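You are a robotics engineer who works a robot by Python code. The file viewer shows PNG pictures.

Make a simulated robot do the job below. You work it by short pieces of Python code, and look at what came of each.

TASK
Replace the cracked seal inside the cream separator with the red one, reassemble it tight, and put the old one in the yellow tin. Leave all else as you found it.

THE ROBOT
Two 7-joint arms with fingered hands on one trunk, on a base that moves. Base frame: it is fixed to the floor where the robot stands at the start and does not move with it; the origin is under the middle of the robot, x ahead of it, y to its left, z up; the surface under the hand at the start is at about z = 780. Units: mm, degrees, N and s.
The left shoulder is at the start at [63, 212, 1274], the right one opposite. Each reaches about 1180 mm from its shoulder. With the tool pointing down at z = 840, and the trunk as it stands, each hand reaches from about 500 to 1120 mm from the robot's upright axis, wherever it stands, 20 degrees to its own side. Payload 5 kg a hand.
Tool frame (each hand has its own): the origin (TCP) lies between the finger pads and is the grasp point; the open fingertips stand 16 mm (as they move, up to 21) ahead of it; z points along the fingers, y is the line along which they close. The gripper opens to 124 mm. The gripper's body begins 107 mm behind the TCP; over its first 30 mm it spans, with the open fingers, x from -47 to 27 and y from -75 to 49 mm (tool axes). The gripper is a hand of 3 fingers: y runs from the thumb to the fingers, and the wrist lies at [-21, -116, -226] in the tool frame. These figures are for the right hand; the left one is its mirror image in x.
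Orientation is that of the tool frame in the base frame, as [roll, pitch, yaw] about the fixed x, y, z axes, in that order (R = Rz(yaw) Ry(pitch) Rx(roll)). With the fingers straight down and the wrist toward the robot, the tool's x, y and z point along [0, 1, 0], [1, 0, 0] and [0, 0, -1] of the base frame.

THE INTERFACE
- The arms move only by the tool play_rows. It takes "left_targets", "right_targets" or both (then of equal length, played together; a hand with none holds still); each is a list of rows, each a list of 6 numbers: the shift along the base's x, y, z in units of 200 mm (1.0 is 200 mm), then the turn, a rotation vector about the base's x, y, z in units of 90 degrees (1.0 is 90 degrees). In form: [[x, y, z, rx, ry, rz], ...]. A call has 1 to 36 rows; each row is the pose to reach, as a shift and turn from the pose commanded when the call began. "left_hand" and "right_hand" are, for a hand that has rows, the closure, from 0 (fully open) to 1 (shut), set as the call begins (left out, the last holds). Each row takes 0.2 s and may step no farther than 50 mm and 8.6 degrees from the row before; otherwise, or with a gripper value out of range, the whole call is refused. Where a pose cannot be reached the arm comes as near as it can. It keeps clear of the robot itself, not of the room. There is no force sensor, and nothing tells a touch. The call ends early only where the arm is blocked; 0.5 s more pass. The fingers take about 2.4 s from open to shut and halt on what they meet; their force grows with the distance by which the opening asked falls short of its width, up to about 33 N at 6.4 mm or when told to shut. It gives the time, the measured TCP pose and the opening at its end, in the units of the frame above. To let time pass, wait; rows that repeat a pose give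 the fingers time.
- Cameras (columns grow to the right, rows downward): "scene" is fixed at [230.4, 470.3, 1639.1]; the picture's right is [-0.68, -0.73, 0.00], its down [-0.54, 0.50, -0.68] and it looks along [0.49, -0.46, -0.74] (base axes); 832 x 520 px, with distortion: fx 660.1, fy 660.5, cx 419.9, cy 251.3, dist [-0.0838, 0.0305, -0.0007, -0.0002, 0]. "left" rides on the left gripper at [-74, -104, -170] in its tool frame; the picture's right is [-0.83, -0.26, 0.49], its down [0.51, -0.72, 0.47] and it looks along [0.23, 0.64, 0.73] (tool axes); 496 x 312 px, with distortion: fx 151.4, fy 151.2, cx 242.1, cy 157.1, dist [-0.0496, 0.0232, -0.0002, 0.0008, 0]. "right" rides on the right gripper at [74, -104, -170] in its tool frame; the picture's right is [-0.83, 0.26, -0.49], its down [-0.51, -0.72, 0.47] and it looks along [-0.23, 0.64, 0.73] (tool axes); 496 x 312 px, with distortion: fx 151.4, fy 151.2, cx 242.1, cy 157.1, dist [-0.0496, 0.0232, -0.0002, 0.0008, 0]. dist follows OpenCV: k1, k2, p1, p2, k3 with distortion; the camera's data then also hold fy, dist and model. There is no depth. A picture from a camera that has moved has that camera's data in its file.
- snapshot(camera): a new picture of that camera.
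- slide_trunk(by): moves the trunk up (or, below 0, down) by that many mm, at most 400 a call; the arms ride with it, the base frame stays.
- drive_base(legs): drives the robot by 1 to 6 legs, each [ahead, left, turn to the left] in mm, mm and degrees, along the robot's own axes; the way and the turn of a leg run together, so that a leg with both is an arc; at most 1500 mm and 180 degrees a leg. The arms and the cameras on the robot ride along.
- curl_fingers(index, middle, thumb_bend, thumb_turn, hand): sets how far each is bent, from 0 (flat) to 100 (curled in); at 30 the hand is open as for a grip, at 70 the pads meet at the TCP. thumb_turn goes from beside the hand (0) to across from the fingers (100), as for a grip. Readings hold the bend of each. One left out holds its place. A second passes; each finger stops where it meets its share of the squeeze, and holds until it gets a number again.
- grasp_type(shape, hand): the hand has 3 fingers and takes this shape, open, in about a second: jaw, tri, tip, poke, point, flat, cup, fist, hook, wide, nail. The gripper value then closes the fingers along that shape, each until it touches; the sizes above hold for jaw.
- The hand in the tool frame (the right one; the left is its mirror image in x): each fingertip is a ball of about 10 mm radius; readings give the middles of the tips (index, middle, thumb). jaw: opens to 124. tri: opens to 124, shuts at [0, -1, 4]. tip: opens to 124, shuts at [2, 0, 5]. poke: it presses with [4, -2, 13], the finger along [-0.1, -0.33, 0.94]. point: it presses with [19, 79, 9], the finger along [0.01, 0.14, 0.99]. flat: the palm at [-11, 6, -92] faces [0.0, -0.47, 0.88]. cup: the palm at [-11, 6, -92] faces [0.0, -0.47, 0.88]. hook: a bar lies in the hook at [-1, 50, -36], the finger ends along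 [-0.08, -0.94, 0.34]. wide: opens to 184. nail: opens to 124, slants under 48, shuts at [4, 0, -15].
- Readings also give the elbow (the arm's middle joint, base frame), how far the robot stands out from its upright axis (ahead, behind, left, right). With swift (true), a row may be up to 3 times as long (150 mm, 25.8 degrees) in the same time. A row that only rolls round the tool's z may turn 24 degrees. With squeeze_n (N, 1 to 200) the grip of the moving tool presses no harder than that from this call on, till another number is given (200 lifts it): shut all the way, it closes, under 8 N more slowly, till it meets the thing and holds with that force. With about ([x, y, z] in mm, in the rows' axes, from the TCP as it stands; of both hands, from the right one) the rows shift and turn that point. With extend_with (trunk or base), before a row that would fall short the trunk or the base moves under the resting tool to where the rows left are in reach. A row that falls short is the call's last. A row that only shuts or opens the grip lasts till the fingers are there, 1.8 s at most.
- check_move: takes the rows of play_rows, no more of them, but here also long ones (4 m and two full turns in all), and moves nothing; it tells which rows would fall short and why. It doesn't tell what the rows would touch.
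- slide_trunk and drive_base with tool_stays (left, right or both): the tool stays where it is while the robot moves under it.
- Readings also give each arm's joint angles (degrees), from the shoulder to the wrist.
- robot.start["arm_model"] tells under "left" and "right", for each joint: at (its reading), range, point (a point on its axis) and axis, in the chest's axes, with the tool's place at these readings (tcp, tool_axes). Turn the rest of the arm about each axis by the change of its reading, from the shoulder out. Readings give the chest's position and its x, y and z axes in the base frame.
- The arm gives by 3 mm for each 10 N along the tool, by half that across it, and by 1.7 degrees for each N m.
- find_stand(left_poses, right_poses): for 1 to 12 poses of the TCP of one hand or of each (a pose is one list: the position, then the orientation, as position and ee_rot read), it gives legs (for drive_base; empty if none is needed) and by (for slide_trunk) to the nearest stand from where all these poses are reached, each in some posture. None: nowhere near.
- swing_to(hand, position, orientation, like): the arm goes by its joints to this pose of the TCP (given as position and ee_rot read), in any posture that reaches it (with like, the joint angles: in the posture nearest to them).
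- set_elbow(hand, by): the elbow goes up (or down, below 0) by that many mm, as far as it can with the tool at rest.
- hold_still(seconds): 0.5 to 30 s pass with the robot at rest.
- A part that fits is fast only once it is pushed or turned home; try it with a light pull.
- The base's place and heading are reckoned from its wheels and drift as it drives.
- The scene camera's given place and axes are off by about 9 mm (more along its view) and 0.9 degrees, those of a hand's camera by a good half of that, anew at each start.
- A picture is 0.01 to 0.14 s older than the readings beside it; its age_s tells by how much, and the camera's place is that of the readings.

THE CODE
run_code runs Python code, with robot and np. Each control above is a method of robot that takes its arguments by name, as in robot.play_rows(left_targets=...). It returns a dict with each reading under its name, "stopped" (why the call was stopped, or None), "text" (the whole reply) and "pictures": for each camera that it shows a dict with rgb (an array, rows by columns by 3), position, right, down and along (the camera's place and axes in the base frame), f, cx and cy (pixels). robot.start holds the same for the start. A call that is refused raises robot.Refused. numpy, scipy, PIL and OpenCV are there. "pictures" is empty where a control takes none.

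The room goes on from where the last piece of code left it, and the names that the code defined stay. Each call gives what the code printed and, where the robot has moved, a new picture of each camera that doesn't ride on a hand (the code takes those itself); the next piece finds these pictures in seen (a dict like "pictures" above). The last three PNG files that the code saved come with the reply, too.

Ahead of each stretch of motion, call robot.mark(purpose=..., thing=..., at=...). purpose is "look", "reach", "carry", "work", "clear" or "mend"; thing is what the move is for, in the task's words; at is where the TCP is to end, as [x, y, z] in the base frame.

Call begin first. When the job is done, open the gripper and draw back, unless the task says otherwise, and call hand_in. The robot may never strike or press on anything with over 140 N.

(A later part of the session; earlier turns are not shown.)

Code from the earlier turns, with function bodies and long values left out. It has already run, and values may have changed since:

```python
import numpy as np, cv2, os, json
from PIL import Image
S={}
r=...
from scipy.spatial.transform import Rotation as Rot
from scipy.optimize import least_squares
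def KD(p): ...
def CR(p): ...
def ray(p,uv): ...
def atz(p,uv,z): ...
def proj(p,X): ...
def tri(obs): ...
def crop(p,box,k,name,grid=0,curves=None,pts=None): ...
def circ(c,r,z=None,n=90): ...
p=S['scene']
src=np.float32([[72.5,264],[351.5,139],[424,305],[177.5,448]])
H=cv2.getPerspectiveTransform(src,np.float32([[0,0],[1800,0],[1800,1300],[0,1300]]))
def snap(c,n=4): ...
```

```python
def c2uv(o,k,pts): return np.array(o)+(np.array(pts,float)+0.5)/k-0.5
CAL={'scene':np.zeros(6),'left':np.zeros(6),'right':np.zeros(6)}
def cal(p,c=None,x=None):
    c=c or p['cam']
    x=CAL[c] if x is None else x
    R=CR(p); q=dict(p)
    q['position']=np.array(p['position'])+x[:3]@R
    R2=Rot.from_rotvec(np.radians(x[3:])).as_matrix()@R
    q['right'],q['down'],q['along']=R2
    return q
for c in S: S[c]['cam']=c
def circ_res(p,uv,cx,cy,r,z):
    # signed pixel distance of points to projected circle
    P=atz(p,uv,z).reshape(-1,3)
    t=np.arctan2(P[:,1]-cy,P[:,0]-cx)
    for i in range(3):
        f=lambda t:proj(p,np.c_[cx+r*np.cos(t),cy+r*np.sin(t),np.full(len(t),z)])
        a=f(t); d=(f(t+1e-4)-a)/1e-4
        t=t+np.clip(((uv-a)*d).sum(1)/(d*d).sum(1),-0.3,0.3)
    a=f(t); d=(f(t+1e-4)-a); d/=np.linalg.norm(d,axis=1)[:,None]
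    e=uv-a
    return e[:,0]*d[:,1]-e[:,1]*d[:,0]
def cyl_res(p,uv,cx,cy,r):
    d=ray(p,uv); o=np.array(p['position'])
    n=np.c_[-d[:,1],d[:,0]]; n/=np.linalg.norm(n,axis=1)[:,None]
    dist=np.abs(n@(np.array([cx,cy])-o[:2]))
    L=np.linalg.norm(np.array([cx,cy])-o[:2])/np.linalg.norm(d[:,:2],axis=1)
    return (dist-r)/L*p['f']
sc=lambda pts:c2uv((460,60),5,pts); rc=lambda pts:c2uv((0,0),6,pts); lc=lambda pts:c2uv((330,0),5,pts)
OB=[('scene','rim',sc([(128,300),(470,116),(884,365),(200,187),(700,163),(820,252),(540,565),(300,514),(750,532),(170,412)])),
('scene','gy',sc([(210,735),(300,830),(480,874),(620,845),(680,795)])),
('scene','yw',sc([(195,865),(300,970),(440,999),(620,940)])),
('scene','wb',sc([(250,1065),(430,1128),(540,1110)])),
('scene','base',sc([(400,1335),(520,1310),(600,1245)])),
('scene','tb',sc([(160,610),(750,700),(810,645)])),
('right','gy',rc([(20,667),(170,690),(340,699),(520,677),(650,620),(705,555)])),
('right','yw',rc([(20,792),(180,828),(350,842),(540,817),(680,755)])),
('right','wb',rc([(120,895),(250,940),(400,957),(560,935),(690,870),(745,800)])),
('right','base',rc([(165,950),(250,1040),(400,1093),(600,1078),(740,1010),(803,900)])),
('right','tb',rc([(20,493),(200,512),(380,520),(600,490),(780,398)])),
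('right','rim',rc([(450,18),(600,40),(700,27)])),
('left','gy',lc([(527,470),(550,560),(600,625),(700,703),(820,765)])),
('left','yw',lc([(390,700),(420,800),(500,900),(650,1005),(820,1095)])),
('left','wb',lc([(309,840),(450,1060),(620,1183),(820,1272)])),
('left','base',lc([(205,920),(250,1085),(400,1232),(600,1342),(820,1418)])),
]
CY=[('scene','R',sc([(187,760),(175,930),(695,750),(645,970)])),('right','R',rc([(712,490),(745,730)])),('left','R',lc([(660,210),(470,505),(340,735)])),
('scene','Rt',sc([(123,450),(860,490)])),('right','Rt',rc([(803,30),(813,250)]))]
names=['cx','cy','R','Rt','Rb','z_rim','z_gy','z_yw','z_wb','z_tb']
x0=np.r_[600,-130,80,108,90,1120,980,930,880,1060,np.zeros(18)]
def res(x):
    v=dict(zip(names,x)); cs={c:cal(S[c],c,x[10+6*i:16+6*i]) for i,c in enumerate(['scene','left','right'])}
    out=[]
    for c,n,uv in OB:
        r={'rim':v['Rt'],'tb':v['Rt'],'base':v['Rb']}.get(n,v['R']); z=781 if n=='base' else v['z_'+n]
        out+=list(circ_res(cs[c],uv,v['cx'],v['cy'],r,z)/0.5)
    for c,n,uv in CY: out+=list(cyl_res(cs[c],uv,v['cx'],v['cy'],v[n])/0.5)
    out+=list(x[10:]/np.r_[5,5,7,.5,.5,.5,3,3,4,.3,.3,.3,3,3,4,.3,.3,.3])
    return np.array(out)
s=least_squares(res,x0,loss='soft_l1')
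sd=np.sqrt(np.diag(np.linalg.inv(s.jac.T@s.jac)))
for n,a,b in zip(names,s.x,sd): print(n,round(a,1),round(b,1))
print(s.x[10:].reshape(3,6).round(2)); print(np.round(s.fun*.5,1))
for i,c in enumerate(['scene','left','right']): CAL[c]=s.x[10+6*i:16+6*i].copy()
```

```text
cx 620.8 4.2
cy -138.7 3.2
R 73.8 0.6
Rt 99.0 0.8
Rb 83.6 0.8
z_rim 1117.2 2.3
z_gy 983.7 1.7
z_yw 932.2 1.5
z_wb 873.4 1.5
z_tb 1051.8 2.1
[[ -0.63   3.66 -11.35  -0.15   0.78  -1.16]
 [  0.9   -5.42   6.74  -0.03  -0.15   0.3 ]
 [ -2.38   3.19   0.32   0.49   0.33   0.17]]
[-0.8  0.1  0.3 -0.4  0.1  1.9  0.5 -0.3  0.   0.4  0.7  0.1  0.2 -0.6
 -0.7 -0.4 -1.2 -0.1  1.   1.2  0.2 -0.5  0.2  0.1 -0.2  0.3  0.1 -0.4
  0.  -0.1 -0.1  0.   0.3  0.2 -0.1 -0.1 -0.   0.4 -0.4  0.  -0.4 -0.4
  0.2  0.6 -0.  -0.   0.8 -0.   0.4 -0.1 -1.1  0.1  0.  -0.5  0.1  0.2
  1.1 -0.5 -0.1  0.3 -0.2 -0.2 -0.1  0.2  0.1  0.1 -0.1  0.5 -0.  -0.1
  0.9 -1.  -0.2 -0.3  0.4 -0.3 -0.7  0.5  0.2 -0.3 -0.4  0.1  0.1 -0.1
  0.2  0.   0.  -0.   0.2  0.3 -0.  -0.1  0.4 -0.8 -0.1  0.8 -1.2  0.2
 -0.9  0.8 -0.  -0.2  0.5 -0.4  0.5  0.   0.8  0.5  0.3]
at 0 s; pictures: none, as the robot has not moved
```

```python
AM=robot.start['arm_model']
ST=robot.start
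def eul(e): return Rot.from_euler('xyz',e,degrees=True).as_matrix()
def toeul(R): return Rot.from_matrix(R).as_euler('xyz',degrees=True)
def fk(h,q,st=None):
    st=st or ST
    m=AM[h]; R=np.eye(3); t=np.zeros(3); pts=[]
    for i in range(7):
        a=np.array(m['axis'][i]);a/=np.linalg.norm(a); p=np.array(m['point'][i])
        pts.append(R@p+t)
        Ri=Rot.from_rotvec(a*np.radians(q[i]-m['at'][i])).as_matrix()
        t=R@(p-Ri@p)+t; R=R@Ri
    C=np.array(st['chest axes']).T; c=np.array(st['chest position'])
    T=C@(R@np.array(m['tcp'])+t)+c; RT=C@R@np.array(m['tool_axes']).T
    return T,RT,np.array(pts)@C.T+c
for h in ['left','right']:
    T,RT,pts=fk(h,ST[h+'_joint angles']); print(T.round(1),toeul(RT).round(1)); print(pts.round(0))
def ik(h,P,R,q0,st=None,elbow=None,w=0.02):
    rg=np.array(AM[h]['range'])
    def f(q):
        T,RT,pts=fk(h,q,st)
        r=list(T-P)+list(Rot.from_matrix(RT@R.T).as_rotvec()*300)+list((q-q0)*w*0.1)
        if elbow is not None: r+=[(pts[3][2]-elbow)*0.05]
        return r
    s=least_squares(f,np.clip(q0,rg[:,0]+1.01,rg[:,1]-1.01),bounds=(rg[:,0]+1,rg[:,1]-1))
    return s.x,np.linalg.norm(s.fun[:6]),fk(h,s.x,st)[2]
C={c:cal(S[c]) for c in S}
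print('table scene',atz(C['scene'],[[52,385],[104,520],[615,520],[832,311],[832,271],[637,141],[480,165],[120,351]],780).round(0))
print('table right',atz(C['right'],[[131,66],[220,131],[262,164],[236,258],[217,310]],780).round(0))
print('card',atz(C['scene'],[[177.5,448]],780).round(0),atz(C['left'],[[294,192],[159,239],[270,131]],780).round(0))
print('card top',tri([(C['scene'],(351.5,139)),(C['left'],(213.5,42))]))
rr=lambda pts:c2uv((660,210),7,pts)
print('ring',atz(C['scene'],rr([(176,730),(340,608),(593,810),(430,946),(488,944),(545,930),(528,850),(587,838)]),783).round(0))
print('tray',atz(C['scene'],rr([(730,140),(1190,450),(770,790),(315,430)]),800).round(0))
print('tin',atz(C['right'],rc([(1235,822),(1497,950),(1455,1155),(1138,1025)]),805).round(0))
print('white spout end',atz(C['left'],lc([(100,1005)]),870), 'root',tri([(C['scene'],sc([(222,1007)])[0]),(C['left'],lc([(397,950)])[0])]))
print('crank',tri([(C['scene'],sc([(787,1157)])[0]),(C['right'],rc([(476,1225)])[0])]))
print(robot.check_move(right_targets=[[0,0.2,0.4,0,0,0]]))
```

```text
[704.8  98.2 933.4] [-180.    0.   90.]
[[  64.  128. 1273.]
 [  64.  212. 1273.]
 [ 126.  238. 1147.]
 [ 304.  289.  865.]
 [ 414.  235.  944.]
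 [ 589.  120. 1159.]
 [ 622.  120. 1115.]]
[ 589.5 -444.2 1038.6] [-1.8e+02  1.0e-01  9.0e+01]
[[  64. -128. 1273.]
 [  64. -212. 1273.]
 [  62. -354. 1255.]
 [  93. -687. 1213.]
 [ 229. -636. 1228.]
 [ 474. -465. 1264.]
 [ 507. -465. 1220.]]
table scene [[1016.  547.  780.]
 [ 760.  581.  780.]
 [ 291.   90.  780.]
 [ 237. -451.  780.]
 [ 275. -538.  780.]
 [ 725. -601.  780.]
 [ 905. -308.  780.]
 [ 999.  437.  780.]]
table right [[ 942.    0.  780.]
 [ 904. -382.  780.]
 [ 872. -593.  780.]
 [ 533. -584.  780.]
 [ 427. -571.  780.]]
card [784. 454. 780.] [[731.  42. 780.]
 [782. 459. 780.]
 [921.  18. 780.]]
card top (array([ 870.67280484,   22.9101669 , 1045.5736832 ]), [array([ 0.1, -0.2]), array([-0. ,  0.3])])
ring [[ 409. -268.  783.]
 [ 401. -328.  783.]
 [ 328. -317.  783.]
 [ 335. -255.  783.]
 [ 326. -265.  783.]
 [ 319. -278.  783.]
 [ 333. -295.  783.]
 [ 325. -308.  783.]]
tray [[ 405. -523.  800.]
 [ 274. -506.  800.]
 [ 299. -335.  800.]
 [ 430. -357.  800.]]
tin [[ 820. -349.  805.]
 [ 841. -522.  805.]
 [ 703. -535.  805.]
 [ 683. -363.  805.]]
white spout end [653.8637925 -19.7091684 870.       ] root (array([637.58383963, -68.89922941, 888.01000868]), [array([ 0.2, -0.1]), array([-0.5, -0. ])])
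crank (array([ 512.12457706, -217.29432837,  796.84838774]), [array([-0.3, -0.2]), array([-0.2,  0.3])])
{'stopped': None, 'text': 'every row is in reach\nright fingertips at the last pose, as now bent (base frame): [[660.0, -395.0, 1116.0], [661.0, -420.0, 1115.0], [517.0, -404.0, 1118.0]]', 'every row is in reach': '', 'right fingertips at the last pose, as now bent (base frame)': [[660.0, -395.0, 1116.0], [661.0, -420.0, 1115.0], [517.0, -404.0, 1118.0]], 'pictures': {}}
at 0 s; pictures: scene
```

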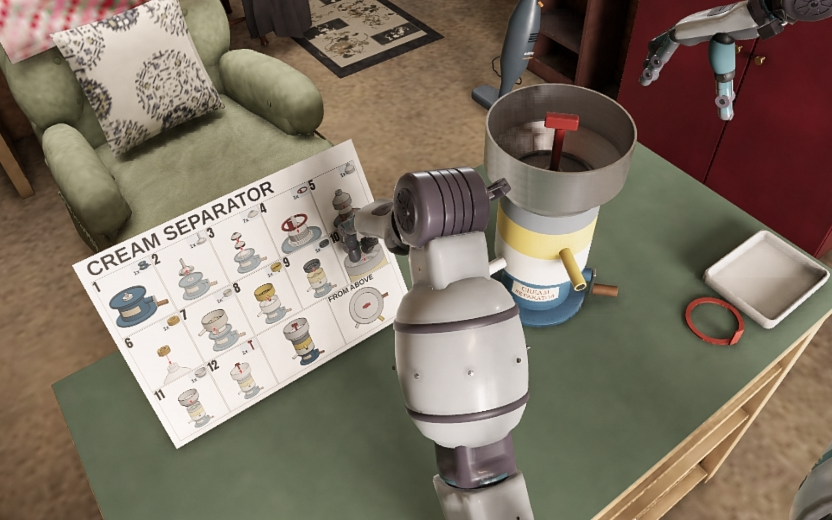

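```python
S['scene']=snap('scene',16); S['scene']['cam']='scene'
p=S['scene']
big=cv2.warpPerspective(p['rgb'],np.diag([1.5,1.5,1])@H,(2700,1950),flags=cv2.INTER_LANCZOS4)
big=cv2.GaussianBlur(big,(0,0),2.0)
Image.fromarray(big[180:1350,0:1600]).save('m1.png')
Image.fromarray(big[180:1950,1050:2700]).save('m2.png')
def tips(st,h):
    return np.array(st[h+'_position'])+np.array(st[h+'_fingertips'])@eul(st[h+'_ee_rot']).T
crop(cal(p),(620,0,780,140),8,'hand.png',20,pts=tips(ST,'right'))
print(proj(p,tips(ST,'right')),proj(cal(p),tips(ST,'right')))
```

```text
Traceback (most recent call last):
  File "code6", line 10, in <module>
    crop(cal(p),(620,0,780,140),8,'hand.png',20,pts=tips(ST,'right'))
    ~~~~^^^^^^^^^^^^^^^^^^^^^^^^^^^^^^^^^^^^^^^^^^^^^^^^^^^^^^^^^^^^^
  File "code2", line 43, in crop
    for c in (pts or []):
              ^^^^^^^^^
ValueError: The truth value of an array with more than one element is ambiguous. Use a.any() or a.all()
at 0 s; pictures: m1.png, m2.png
```

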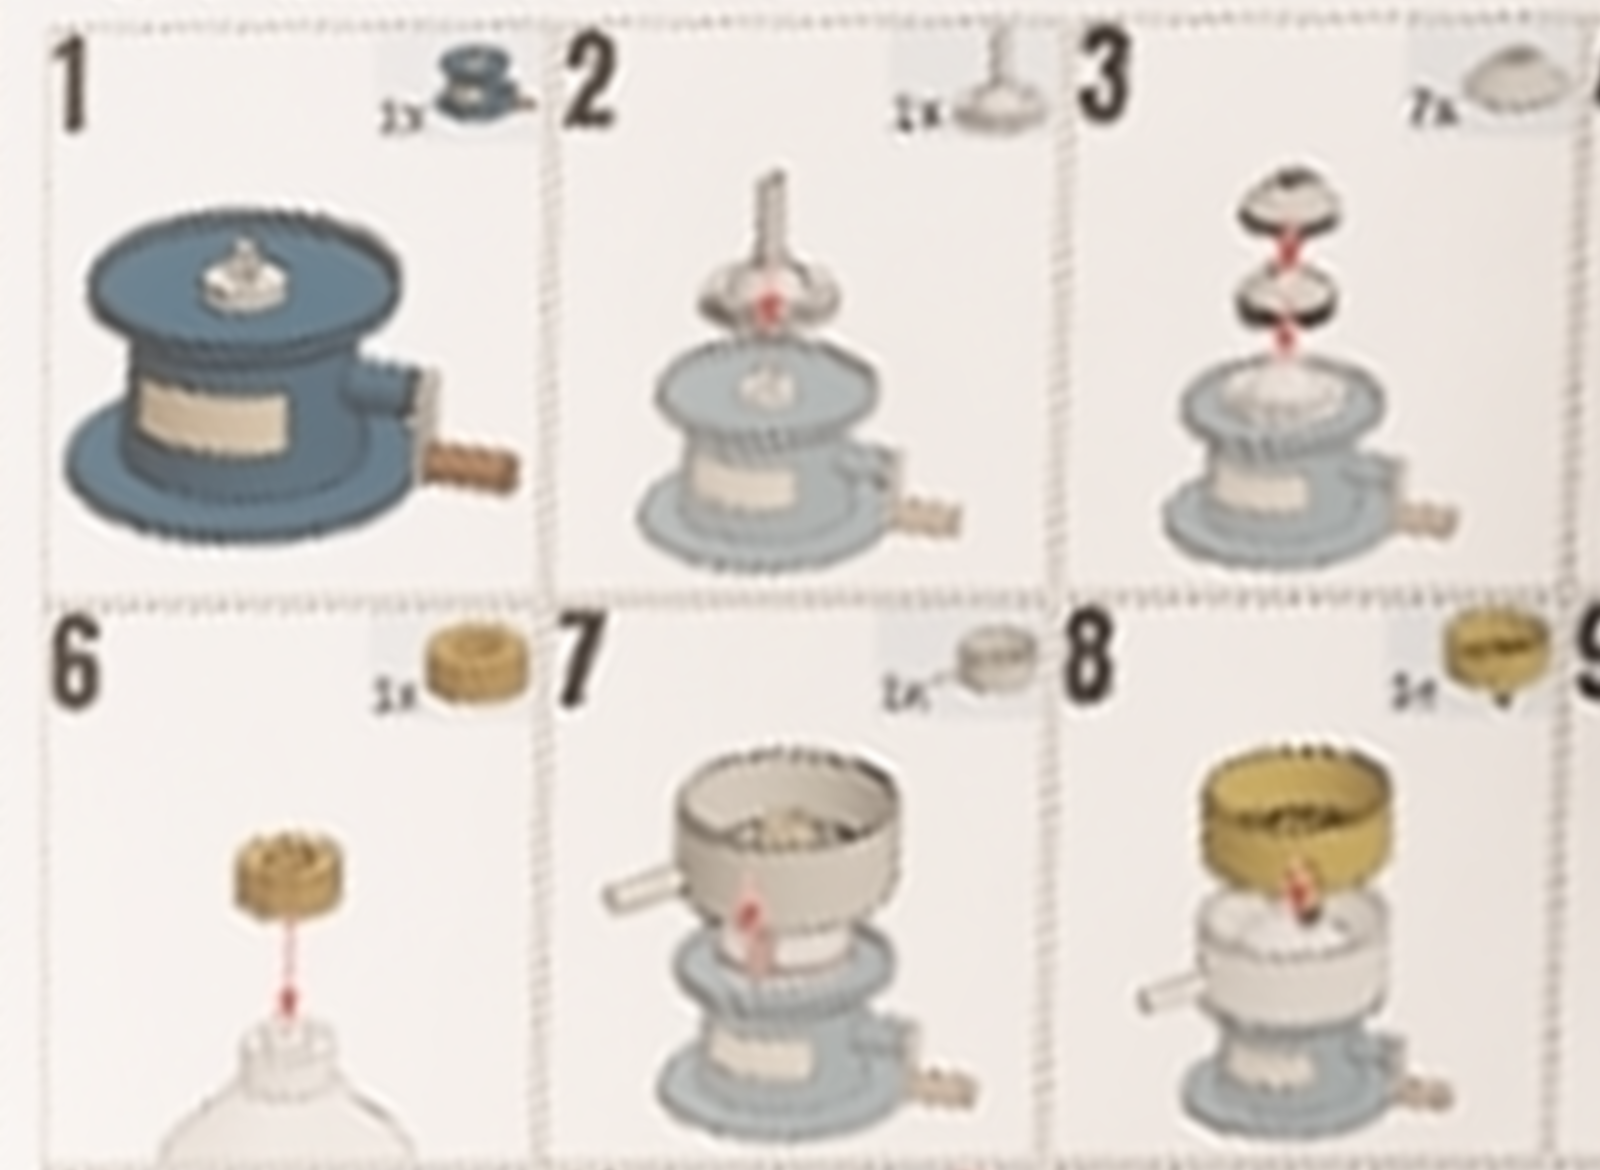

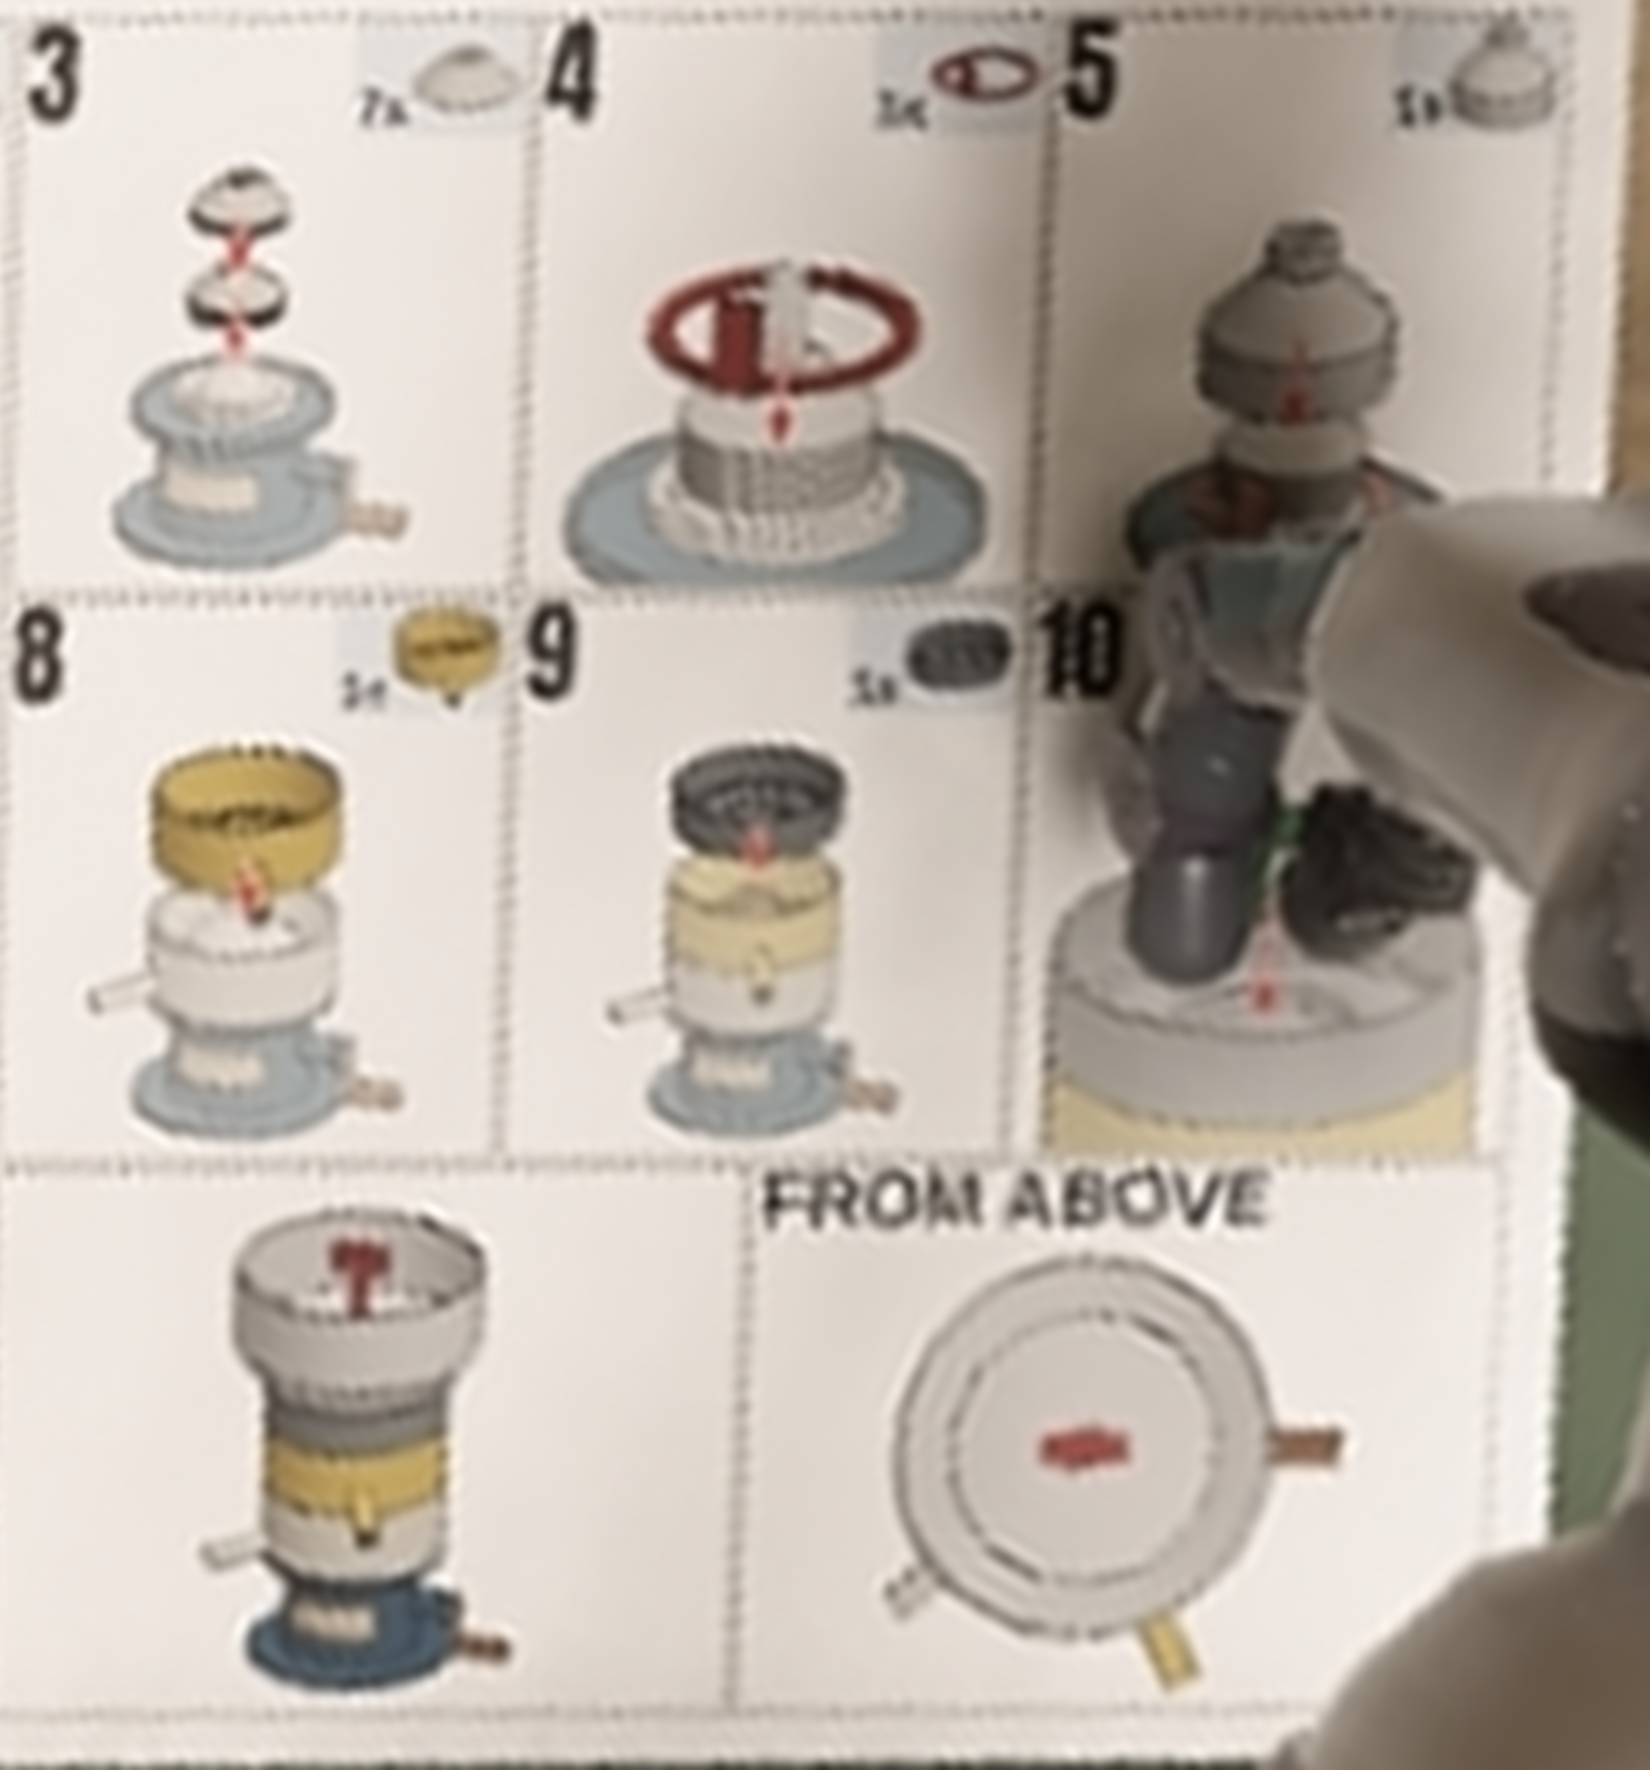

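```python
from scipy.interpolate import PchipInterpolator
from scipy.spatial.transform import Slerp
def down(psi): return eul([180,0,psi])
CMD={h:(np.array(ST[h+'_position'],float),down(90)) for h in ['left','right']}
LAST=dict(ST)
def upd(r):
    global LAST
    if 'left_position' in r: LAST={k:v for k,v in r.items() if k!='pictures'}
    return r
def show(r=None):
    r=r or LAST
    print('t',r['clock'],'stopped',r['stopped'],'trunk',r['trunk travel left (down, up)'])
    for h in ['left','right']:
        print(' ',h,r[h+'_position'],r[h+'_ee_rot'],'cmd',CMD[h][0].round(1),'open',r[h+'_opening'],r[h+'_shape'],'elbow',r[h+'_elbow'],'\n     q',r[h+'_joint angles'],'tips',r[h+'_fingertips'])
def dense(h,wps,N=400,start=None):
    s0=start or CMD[h]
    P=[s0[0]]+[np.array(w[0],float) for w in wps]; Rs=[s0[1]]
    for w in wps: Rs.append(Rs[-1] if w[1] is None else (down(w[1]) if np.isscalar(w[1]) else w[1]))
    P=np.array(P); RR=Rot.from_matrix(np.array(Rs))
    d=[max(np.linalg.norm(P[i+1]-P[i]),np.degrees((RR[i+1]*RR[i].inv()).magnitude())*2,1e-3) for i in range(len(P)-1)]
    t=np.r_[0,np.cumsum(d)]; u=np.linspace(0,t[-1],N)
    PP=PchipInterpolator(t,P)(u); R=Slerp(t,RR)(np.clip(u,0,t[-1]))
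    return PP,R
def timeit(PP,R,v,w,v0,v1,acc):
    ds=np.linalg.norm(np.diff(PP,axis=0),axis=1); da=np.degrees((R[1:]*R[:-1].inv()).magnitude())
    e=np.maximum(np.maximum(ds,da*v/w),1e-6); s=np.r_[0,np.cumsum(e)]; m=(s[1:]+s[:-1])/2
    sp=np.minimum(v,np.minimum(np.sqrt(v0**2+2*acc*m),np.sqrt(v1**2+2*acc*(s[-1]-m))))
    return np.r_[0,np.cumsum(e/sp)]
def plan(left=None,right=None,v=38,w=7.5,v0=8,v1=5,acc=7,n=None):
    D={h:dense(h,x) for h,x in (('left',left),('right',right)) if x is not None}
    T={h:timeit(*D[h],v,w,v0,v1,acc) for h in D}
    n=max(n or 1,int(np.ceil(max(T[h][-1] for h in T))))
    out={}
    for h in D:
        PP,R=D[h]; idx=np.interp(np.linspace(0,T[h][-1],n+1)[1:],T[h],np.arange(len(PP)))
        P=np.array([np.interp(idx,np.arange(len(PP)),PP[:,k]) for k in range(3)]).T
        RR=Slerp(np.arange(len(PP)),R)(np.clip(idx,0,len(PP)-1)).as_matrix()
        out[h]=list(zip(P,RR))
    return out
def rows(h,poses):
    P0,R0=CMD[h]
    return [[float(a) for a in np.r_[(P-P0)/200,np.degrees(Rot.from_matrix(R@R0.T).as_rotvec())/90]] for P,R in poses]
def check(pl):
    n=len(next(iter(pl.values()))); k=np.unique(np.linspace(0,n-1,min(n,36)).round().astype(int))
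    r=robot.check_move(**{h+'_targets':rows(h,[pl[h][i] for i in k]) for h in pl})
    print(n,'rows:',r['text'].split('\nleft fingertips')[0].split('\nright fingertips')[0]); return r['text'].startswith('every row')
def play(pl,lh=None,rh=None,quiet=False,**kw):
    n=len(next(iter(pl.values()))); m=int(np.ceil(n/36)); step=int(np.ceil(n/m))
    for i in range(0,n,step):
        a={h+'_targets':rows(h,pl[h][i:i+step]) for h in pl}
        if i==0:
            if lh is not None: a['left_hand']=float(lh)
            if rh is not None: a['right_hand']=float(rh)
        r=upd(robot.play_rows(**a,**kw))
        for h in pl: CMD[h]=(pl[h][i:i+step][-1][0].copy(),pl[h][i:i+step][-1][1].copy())
        if r['stopped']: print('STOPPED',r['text']); break
    if not quiet: show()
    return r
def sync(h): CMD[h]=(np.array(LAST[h+'_position'],float),eul(LAST[h+'_ee_rot']))
def mark(p,t,at): robot.mark(purpose=p,thing=t,at=[float(a) for a in np.round(at,1)])
def simarm(h,poses,q=None,every=3,elbow=None):
    q=np.array(LAST[h+'_joint angles'] if q is None else q,float)
    for i,(P,R) in enumerate(poses):
        q,e,pts=ik(h,P,R,q,LAST,elbow)
        if i%every==0 or i==len(poses)-1: print(h,P.round(0),toeul(R).round(0),'q',q.round(0),'err',round(e,1),'elb',pts[3].round(0),'wr',pts[5].round(0))
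    return q
AX=np.array([620.8,-138.7])
pl=plan(left=[((692,108,1050),65),((660,70,1165),25),((621,-41,1165),0)],right=[((598,-400,1125),125),((612,-320,1165),160),((621,-237,1165),180)])
check(pl)
ql=simarm('left',pl['left']); qr=simarm('right',pl['right'])
for c,a in [((430,130),25),((450,150),15),((560,330),30),((420,40),10),((500,200),20)]:
    u=np.array([-np.sin(np.radians(a)),np.cos(np.radians(a))])
    print(c,a)
    simarm('left',[(np.r_[np.array(c)+98*u,860],down(a))],q=[18,70,9,110,63,-60,38],elbow=1150)
    simarm('right',[(np.r_[np.array(c)-98*u,860],down(180+a))],q=qr,elbow=1150)
```

```text
16 rows: every row is in reach
left [704. 101. 945.] [-180.    0.   88.] q [  51.   11.  -19.  117.    9. -103.   21.] err 0.0 elb [309. 293. 869.] wr [ 589.  127. 1170.]
left [ 697.  108. 1015.] [180.   0.  73.] q [  57.   13.  -16.  119.   23. -108.   11.] err 0.0 elb [349. 309. 900.] wr [ 593.  162. 1240.]
left [ 683.  101. 1102.] [180.   0.  50.] q [  67.   14.  -13.  116.   43. -114.   -1.] err 0.0 elb [406. 320. 954.] wr [ 607.  192. 1328.]
left [ 663.   74. 1164.] [180.   0.  28.] q [  76.   17.  -17.  112.   63. -114.   -8.] err 0.0 elb [ 447.  342. 1015.] wr [ 627.  187. 1389.]
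left [ 634.    3. 1165.] [180.   0.   8.] q [  78.   12.  -22.  109.   72. -114.  -16.] err 0.0 elb [ 465.  301. 1025.] wr [ 640.  121. 1391.]
left [ 621.  -41. 1165.] [180.   0.   0.] q [  79.    9.  -25.  107.   74. -114.  -20.] err 0.0 elb [ 473.  269. 1030.] wr [ 642.   75. 1391.]
right [ 589. -443. 1047.] [180.   0.  92.] q [ 18.  82.  11. 126.  66. -67.  35.] err 0.0 elb [  93. -686. 1211.] wr [ 474. -469. 1272.]
right [ 592. -427. 1087.] [180.   0. 107.] q [ 20.  89.   9. 123.  81. -60.  18.] err 0.0 elb [  99. -690. 1270.] wr [ 488. -481. 1313.]
right [ 599. -393. 1131.] [180.  -0. 129.] q [  9. 102.  19. 118. 108. -51. -11.] err 0.0 elb [ 125. -678. 1368.] wr [ 523. -483. 1357.]
right [ 609. -342. 1161.] [180.   0. 151.] q [ -4. 110.  31. 112. 129. -53. -38.] err 0.0 elb [ 177. -655. 1419.] wr [ 571. -454. 1387.]
right [ 617. -275. 1165.] [180.   0. 171.] q [-16. 119.  41. 108. 141. -57. -57.] err 0.0 elb [ 245. -620. 1448.] wr [ 621. -393. 1391.]
right [ 621. -237. 1165.] [180.   0. 180.] q [-20. 123.  45. 107. 144. -59. -64.] err 0.0 elb [ 280. -598. 1458.] wr [ 642. -353. 1391.]
(430, 130) 25
left [389. 219. 860.] [180.   0.  25.] q [ 18.  77. -22. 142.  68. -48. -13.] err 0.0 elb [  85.  675. 1150.] wr [ 359.  333. 1086.]
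right [471.  41. 860.] [-180.    0. -155.] q [-65. 146.  64. 118. 107. -37. -47.] err 0.0 elb [ 477. -455. 1264.] wr [ 540.  -55. 1085.]
(450, 150) 15
left [425. 245. 860.] [180.   0.  15.] q [ 29.  77. -28. 134.  84. -51. -33.] err 0.0 elb [ 107.  673. 1150.] wr [ 415.  362. 1086.]
right [475.  55. 860.] [-180.    0. -165.] q [-65. 146.  63. 120.  96. -33. -30.] err 0.0 elb [ 478. -454. 1264.] wr [ 526.  -51. 1085.]
(560, 330) 30
left [511. 415. 860.] [180.   0.  30.] q [  5.  75.   4. 116.  96. -54. -45.] err 0.0 elb [  60.  675. 1150.] wr [ 472.  526. 1086.]
right [609. 245. 860.] [-180.    0. -150.] q [-65. 146.  69. 111. 117. -30. -62.] err 186.9 elb [ 479. -451. 1268.] wr [ 599.  -52. 1118.]
(420, 40) 10
left [403. 137. 860.] [180.   0.  10.] q [ 72.  70. -76. 139.  71. -48. -15.] err 0.0 elb [ 215.  650. 1150.] wr [ 404.  254. 1086.]
right [437. -57. 860.] [-180.    0. -170.] q [-65. 129.  61. 130.  91. -34. -31.] err 0.0 elb [ 389. -564. 1261.] wr [ 478. -167. 1085.]
(500, 200) 20
left [466. 292. 860.] [180.   0.  20.] q [ 24.  76. -20. 128.  88. -52. -37.] err 0.0 elb [  98.  674. 1150.] wr [ 447.  408. 1086.]
right [534. 108. 860.] [-180.    0. -160.] q [-65. 146.  66. 114. 108. -33. -46.] err 52.9 elb [ 479. -452. 1266.] wr [ 572.  -53. 1096.]
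at 0 s; pictures: scene
```

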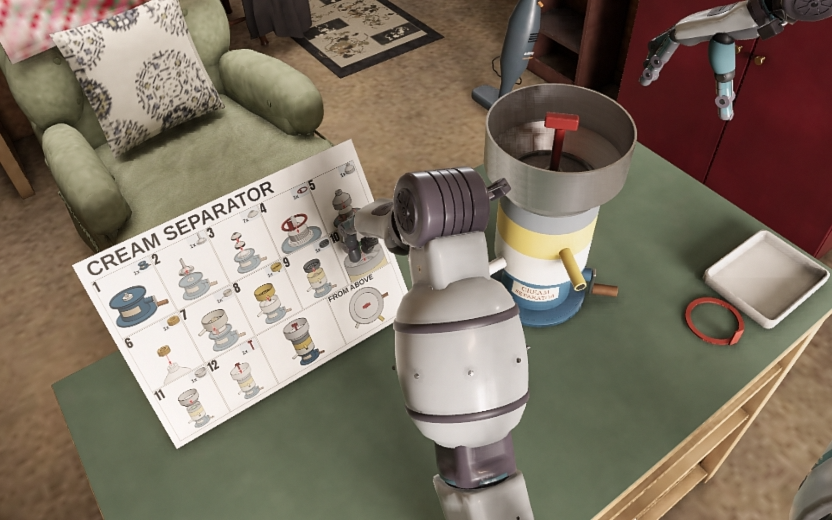

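```python
def tankposes(c,z,a,r=97.8):
    u=np.array([-np.sin(np.radians(a)),np.cos(np.radians(a))]); c=np.array(c,float)
    return (np.r_[c+r*u,z],down(a)),(np.r_[c-r*u,z],down(180+a))
for a0,c,a in [(0,(440,110),0),(0,(440,110),15),(-10,(440,110),0),(-10,(450,150),0),(-10,(420,60),0),(-10,(470,180),-10),(-10,(520,250),0)]:
    L=[pl['left'][i] for i in (3,6,9,12)]; Rr=[pl['right'][i] for i in (3,6,9,12)]
    seq=[(AX,1165,a0),(AX,1092,a0),(AX,1140,a0),((AX+c)/2,1140,(a+a0)/2),(c,1100,a),(c,980,a),(c,855,a)]
    for s_ in seq:
        l,r=tankposes(*s_); L.append(l);Rr.append(r)
    print(a0,c,a,end=' '); check({'left':L,'right':Rr})
```

```text
0 (440, 110) 0 11 rows: every row is in reach
0 (440, 110) 15 11 rows: every row is in reach
-10 (440, 110) 0 11 rows: every row is in reach
-10 (450, 150) 0 11 rows: every row is in reach
-10 (420, 60) 0 11 rows: every row is in reach
-10 (470, 180) -10 11 rows: every row is in reach
-10 (520, 250) 0 11 rows: every row is in reach
at 0 s; pictures: scene
```

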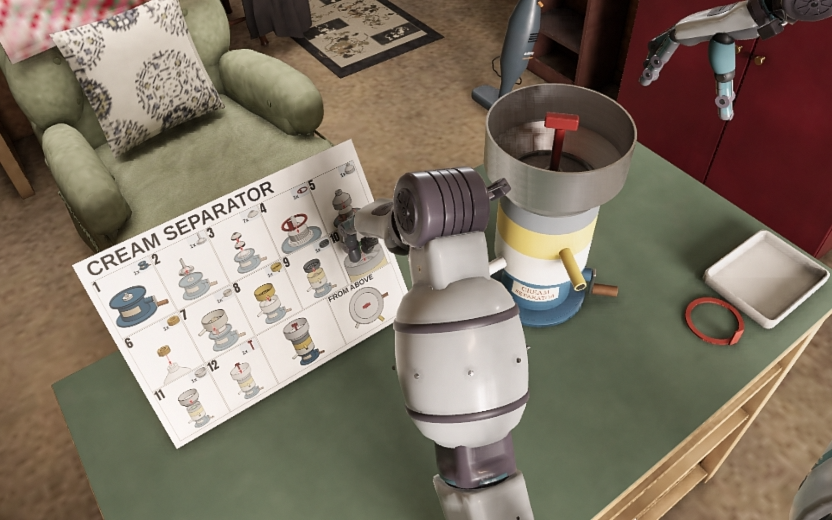

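```python
S0=dict(S); ST0=dict(ST)
l,r=tankposes(AX,1160,0)
pl=plan(left=[((692,108,1050),65),((660,70,1165),25),l],right=[((598,-400,1125),125),((612,-320,1165),160),r])
mark('reach','tank of the cream separator',r[0])
play(pl,lh=0.6,rh=0.6)
PICS=[dict(S0,st=ST0)]
def shoot(n=4,save=True):
    d={}
    for c in ['scene','left','right']:
        d[c]=snap(c,n); d[c]['cam']=c
    d['st']=dict(LAST); PICS.append(d); print('pics #',len(PICS)-1)
    return d
S=shoot()
def full(p,name,k=3,**kw): crop(cal(p),(0,0,p['rgb'].shape[1],p['rgb'].shape[0]),k,name,**kw)
cv_=[circ(AX,99,1117.2),circ(AX,73.8,873.4)]
full(S['left'],'l.png',grid=20,curves=cv_); full(S['right'],'r.png',grid=20,curves=cv_)
crop(cal(S['scene']),(400,0,720,340),4,'s.png',20,pts=list(tips(LAST,'left'))+list(tips(LAST,'right')))
```

```text
t 3.7 stopped None trunk [-465.0, 98.0]
  left [620.1, -41.2, 1161.3] [-179.8, 0.2, 0.2] cmd [ 620.8  -40.9 1160. ] open 49.3 jaw elbow [480.5, 355.7, 1087.8] 
     q [86.2, 20.3, -37.9, 107.1, 84.4, -99.8, -16.7] tips [[-7.5, 34.2, 5.5], [15.0, 34.4, 5.3], [0.3, -35.7, 4.1]]
  right [622.1, -234.1, 1159.1] [180.0, -0.2, -180.0] cmd [ 620.8 -236.5 1160. ] open 49.4 jaw elbow [282.0, -594.3, 1459.9] 
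     q [-20.7, 123.7, 44.6, 106.7, 144.6, -58.4, -64.0] tips [[7.9, 34.5, 4.7], [-15.7, 35.0, 5.5], [-0.2, -34.6, 3.3]]
pics # 1
at 4 s; pictures: scene, l.png, r.png, s.png
```

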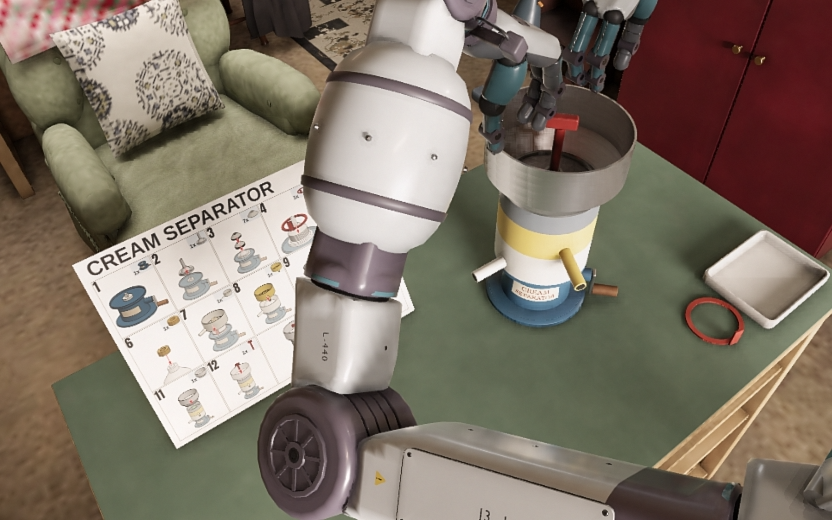

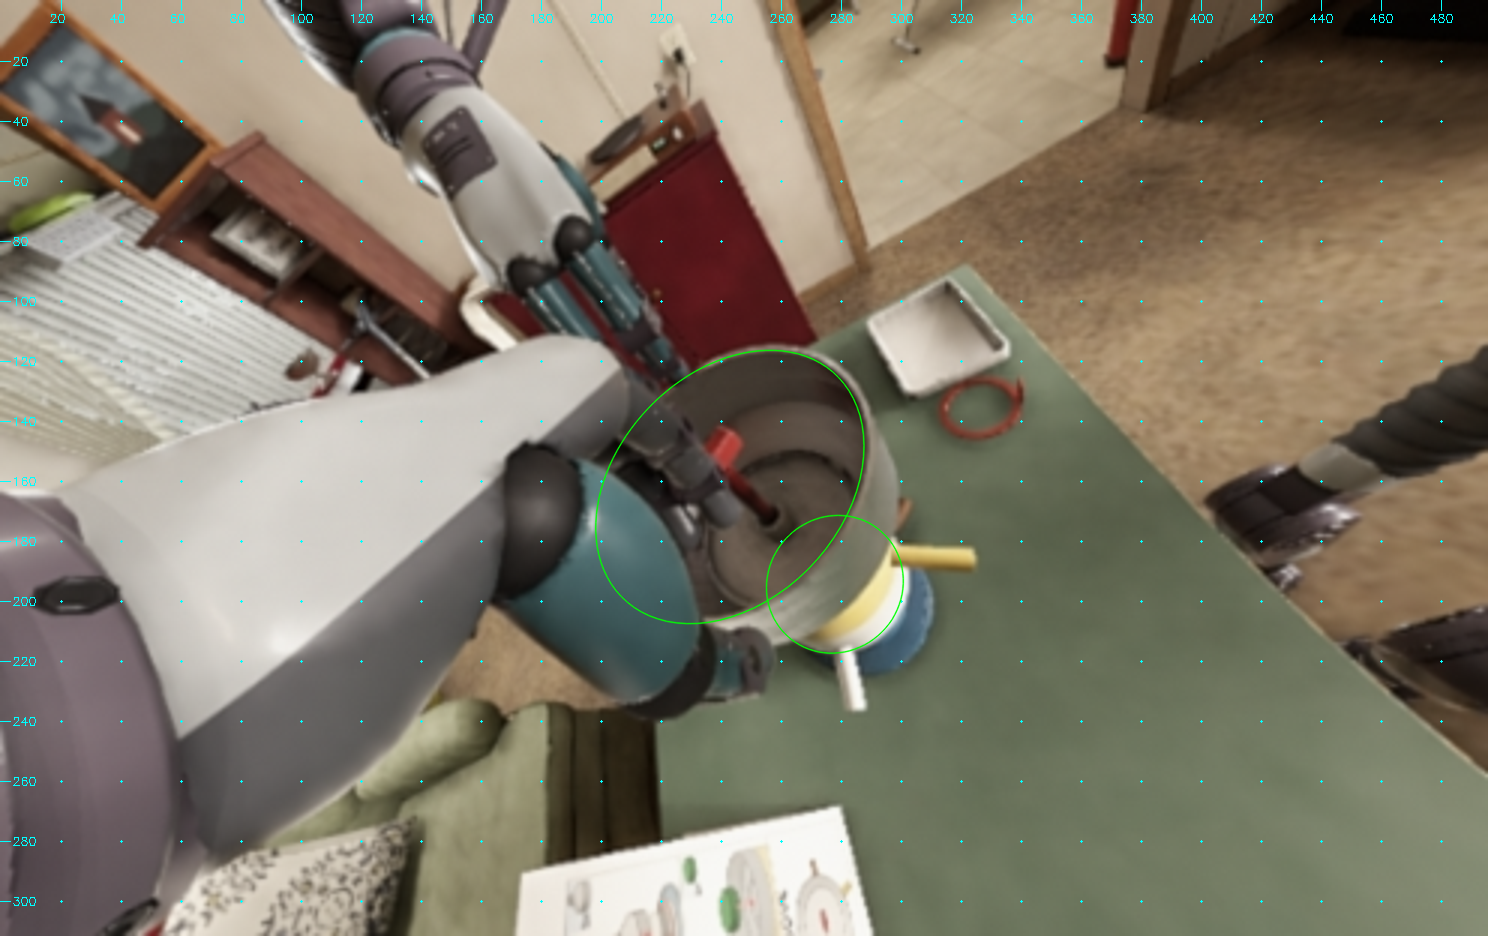

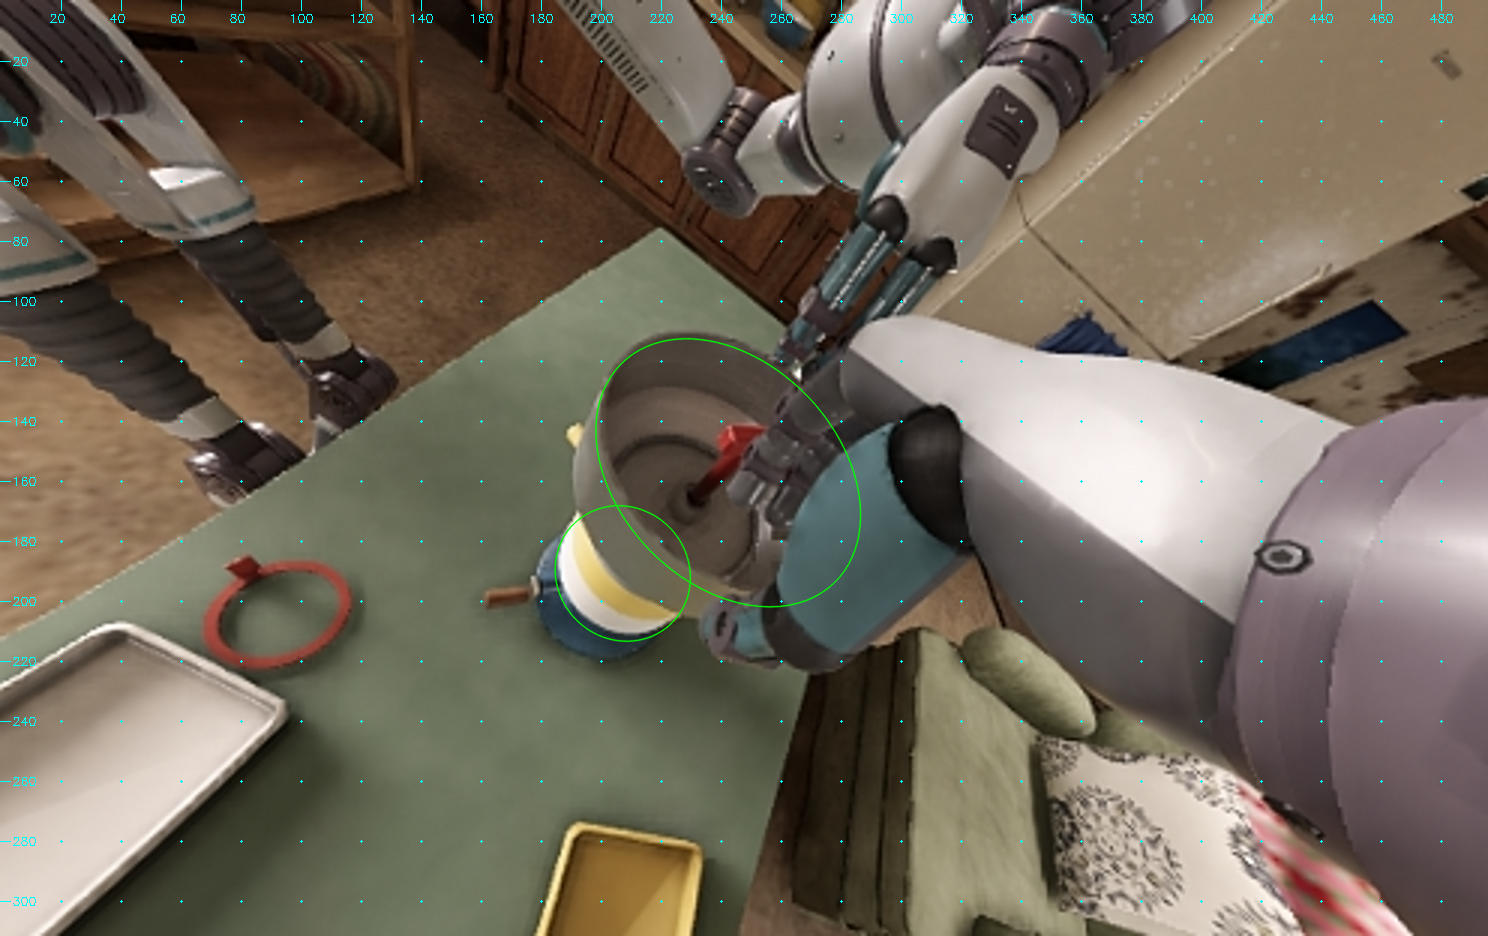

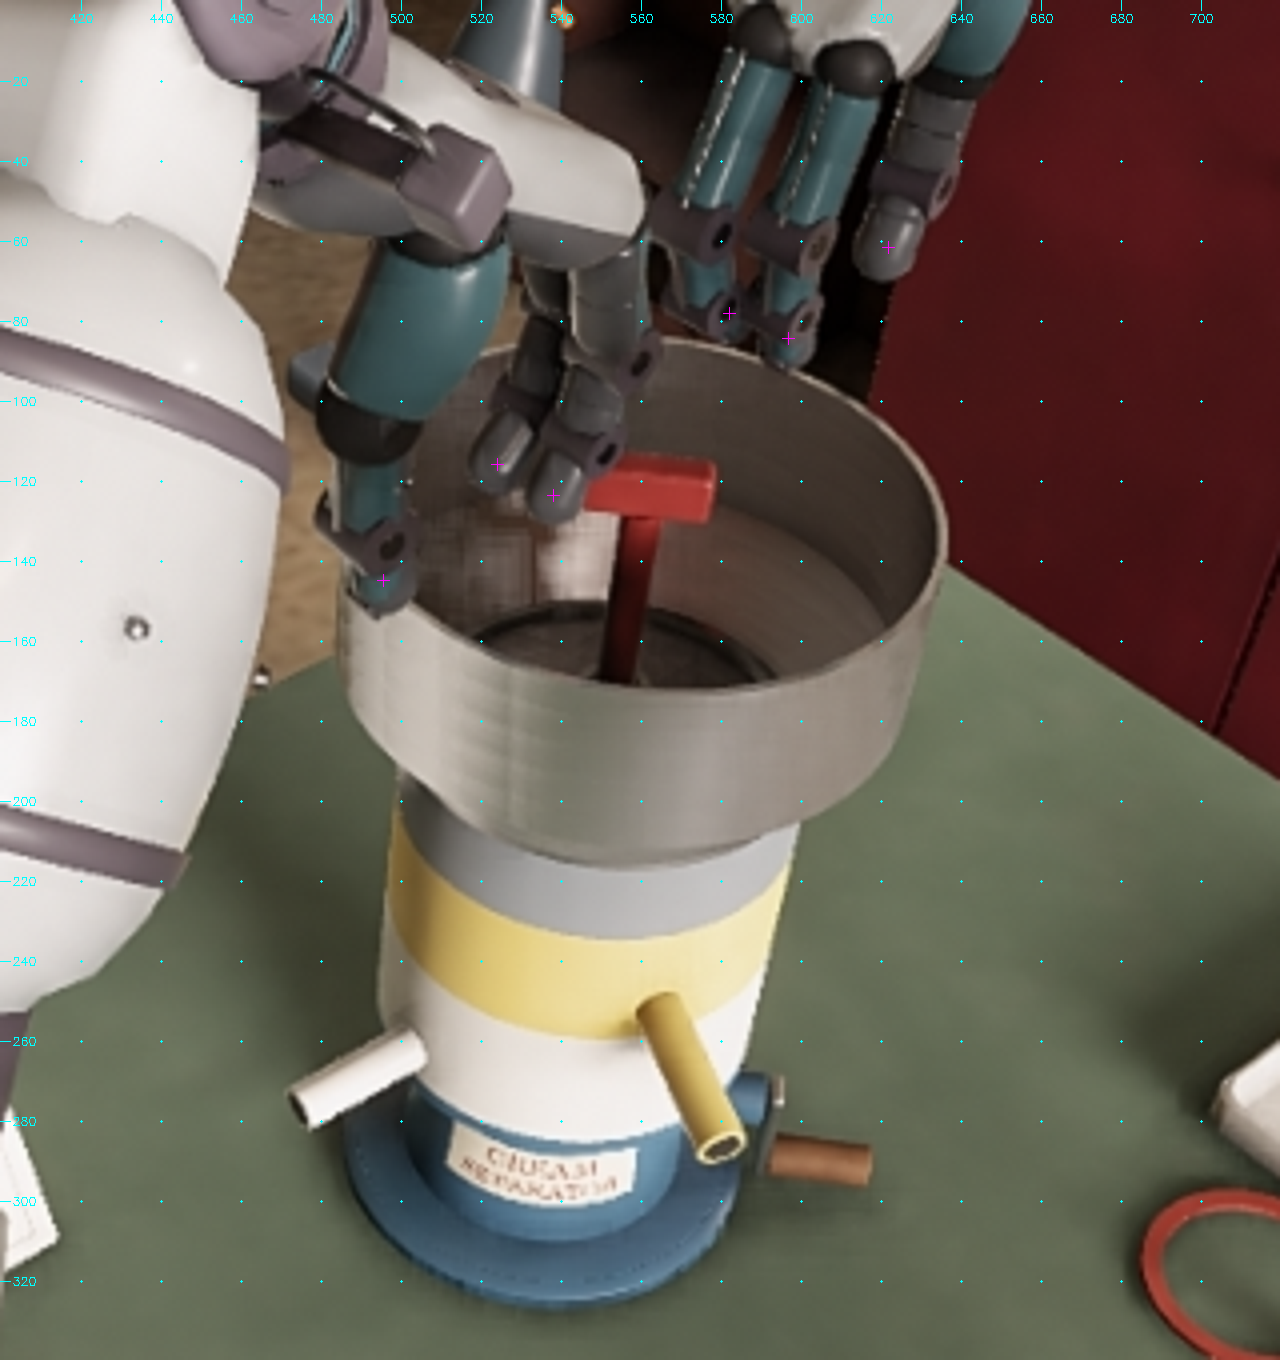

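```python
crop(S['left'],(220,80,350,245),9,'l.png',10)
crop(S['right'],(150,100,280,230),10,'r.png',10)
crop(S['scene'],(465,75,645,335),6,'s.png',10)
print(LAST['text'])
```

```text
clock: 3.7
left_position: [620.1, -41.2, 1161.3]
left_ee_rot: [-179.8, 0.2, 0.2]
left_opening: 49.3
left_shape: jaw
left_bend: [54.0, 54.0, 54.0, 100.0]
left_fingertips: [[-7.5, 34.2, 5.5], [15.0, 34.4, 5.3], [0.3, -35.7, 4.1]]
left_joint angles: [86.2, 20.3, -37.9, 107.1, 84.4, -99.8, -16.7]
left_elbow: [480.5, 355.7, 1087.8]
right_position: [622.1, -234.1, 1159.1]
right_ee_rot: [180.0, -0.2, -180.0]
right_opening: 49.4
right_shape: jaw
right_bend: [54.0, 54.0, 54.0, 100.0]
right_fingertips: [[7.9, 34.5, 4.7], [-15.7, 35.0, 5.5], [-0.2, -34.6, 3.3]]
right_joint angles: [-20.7, 123.7, 44.6, 106.7, 144.6, -58.4, -64.0]
right_elbow: [282.0, -594.3, 1459.9]
left joints allow a turn about the tool's z of: [150.0, -210.0]
right joints allow a turn about the tool's z of: [60.0, -140.0]
trunk travel left (down, up): [-465.0, 98.0]
robot x, y, heading: [2.0, -0.9, -0.0]
stands out: [708.0, 260.0, 445.0, 692.0]
chest position: [45.5, -0.1, 1281.8]
chest axes: [[0.9133, 0.0001, -0.4072], [0.0, 1.0, 0.0001], [0.4072, -0.0001, 0.9133]]
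at 4 s; pictures: l.png, r.png, s.png
```

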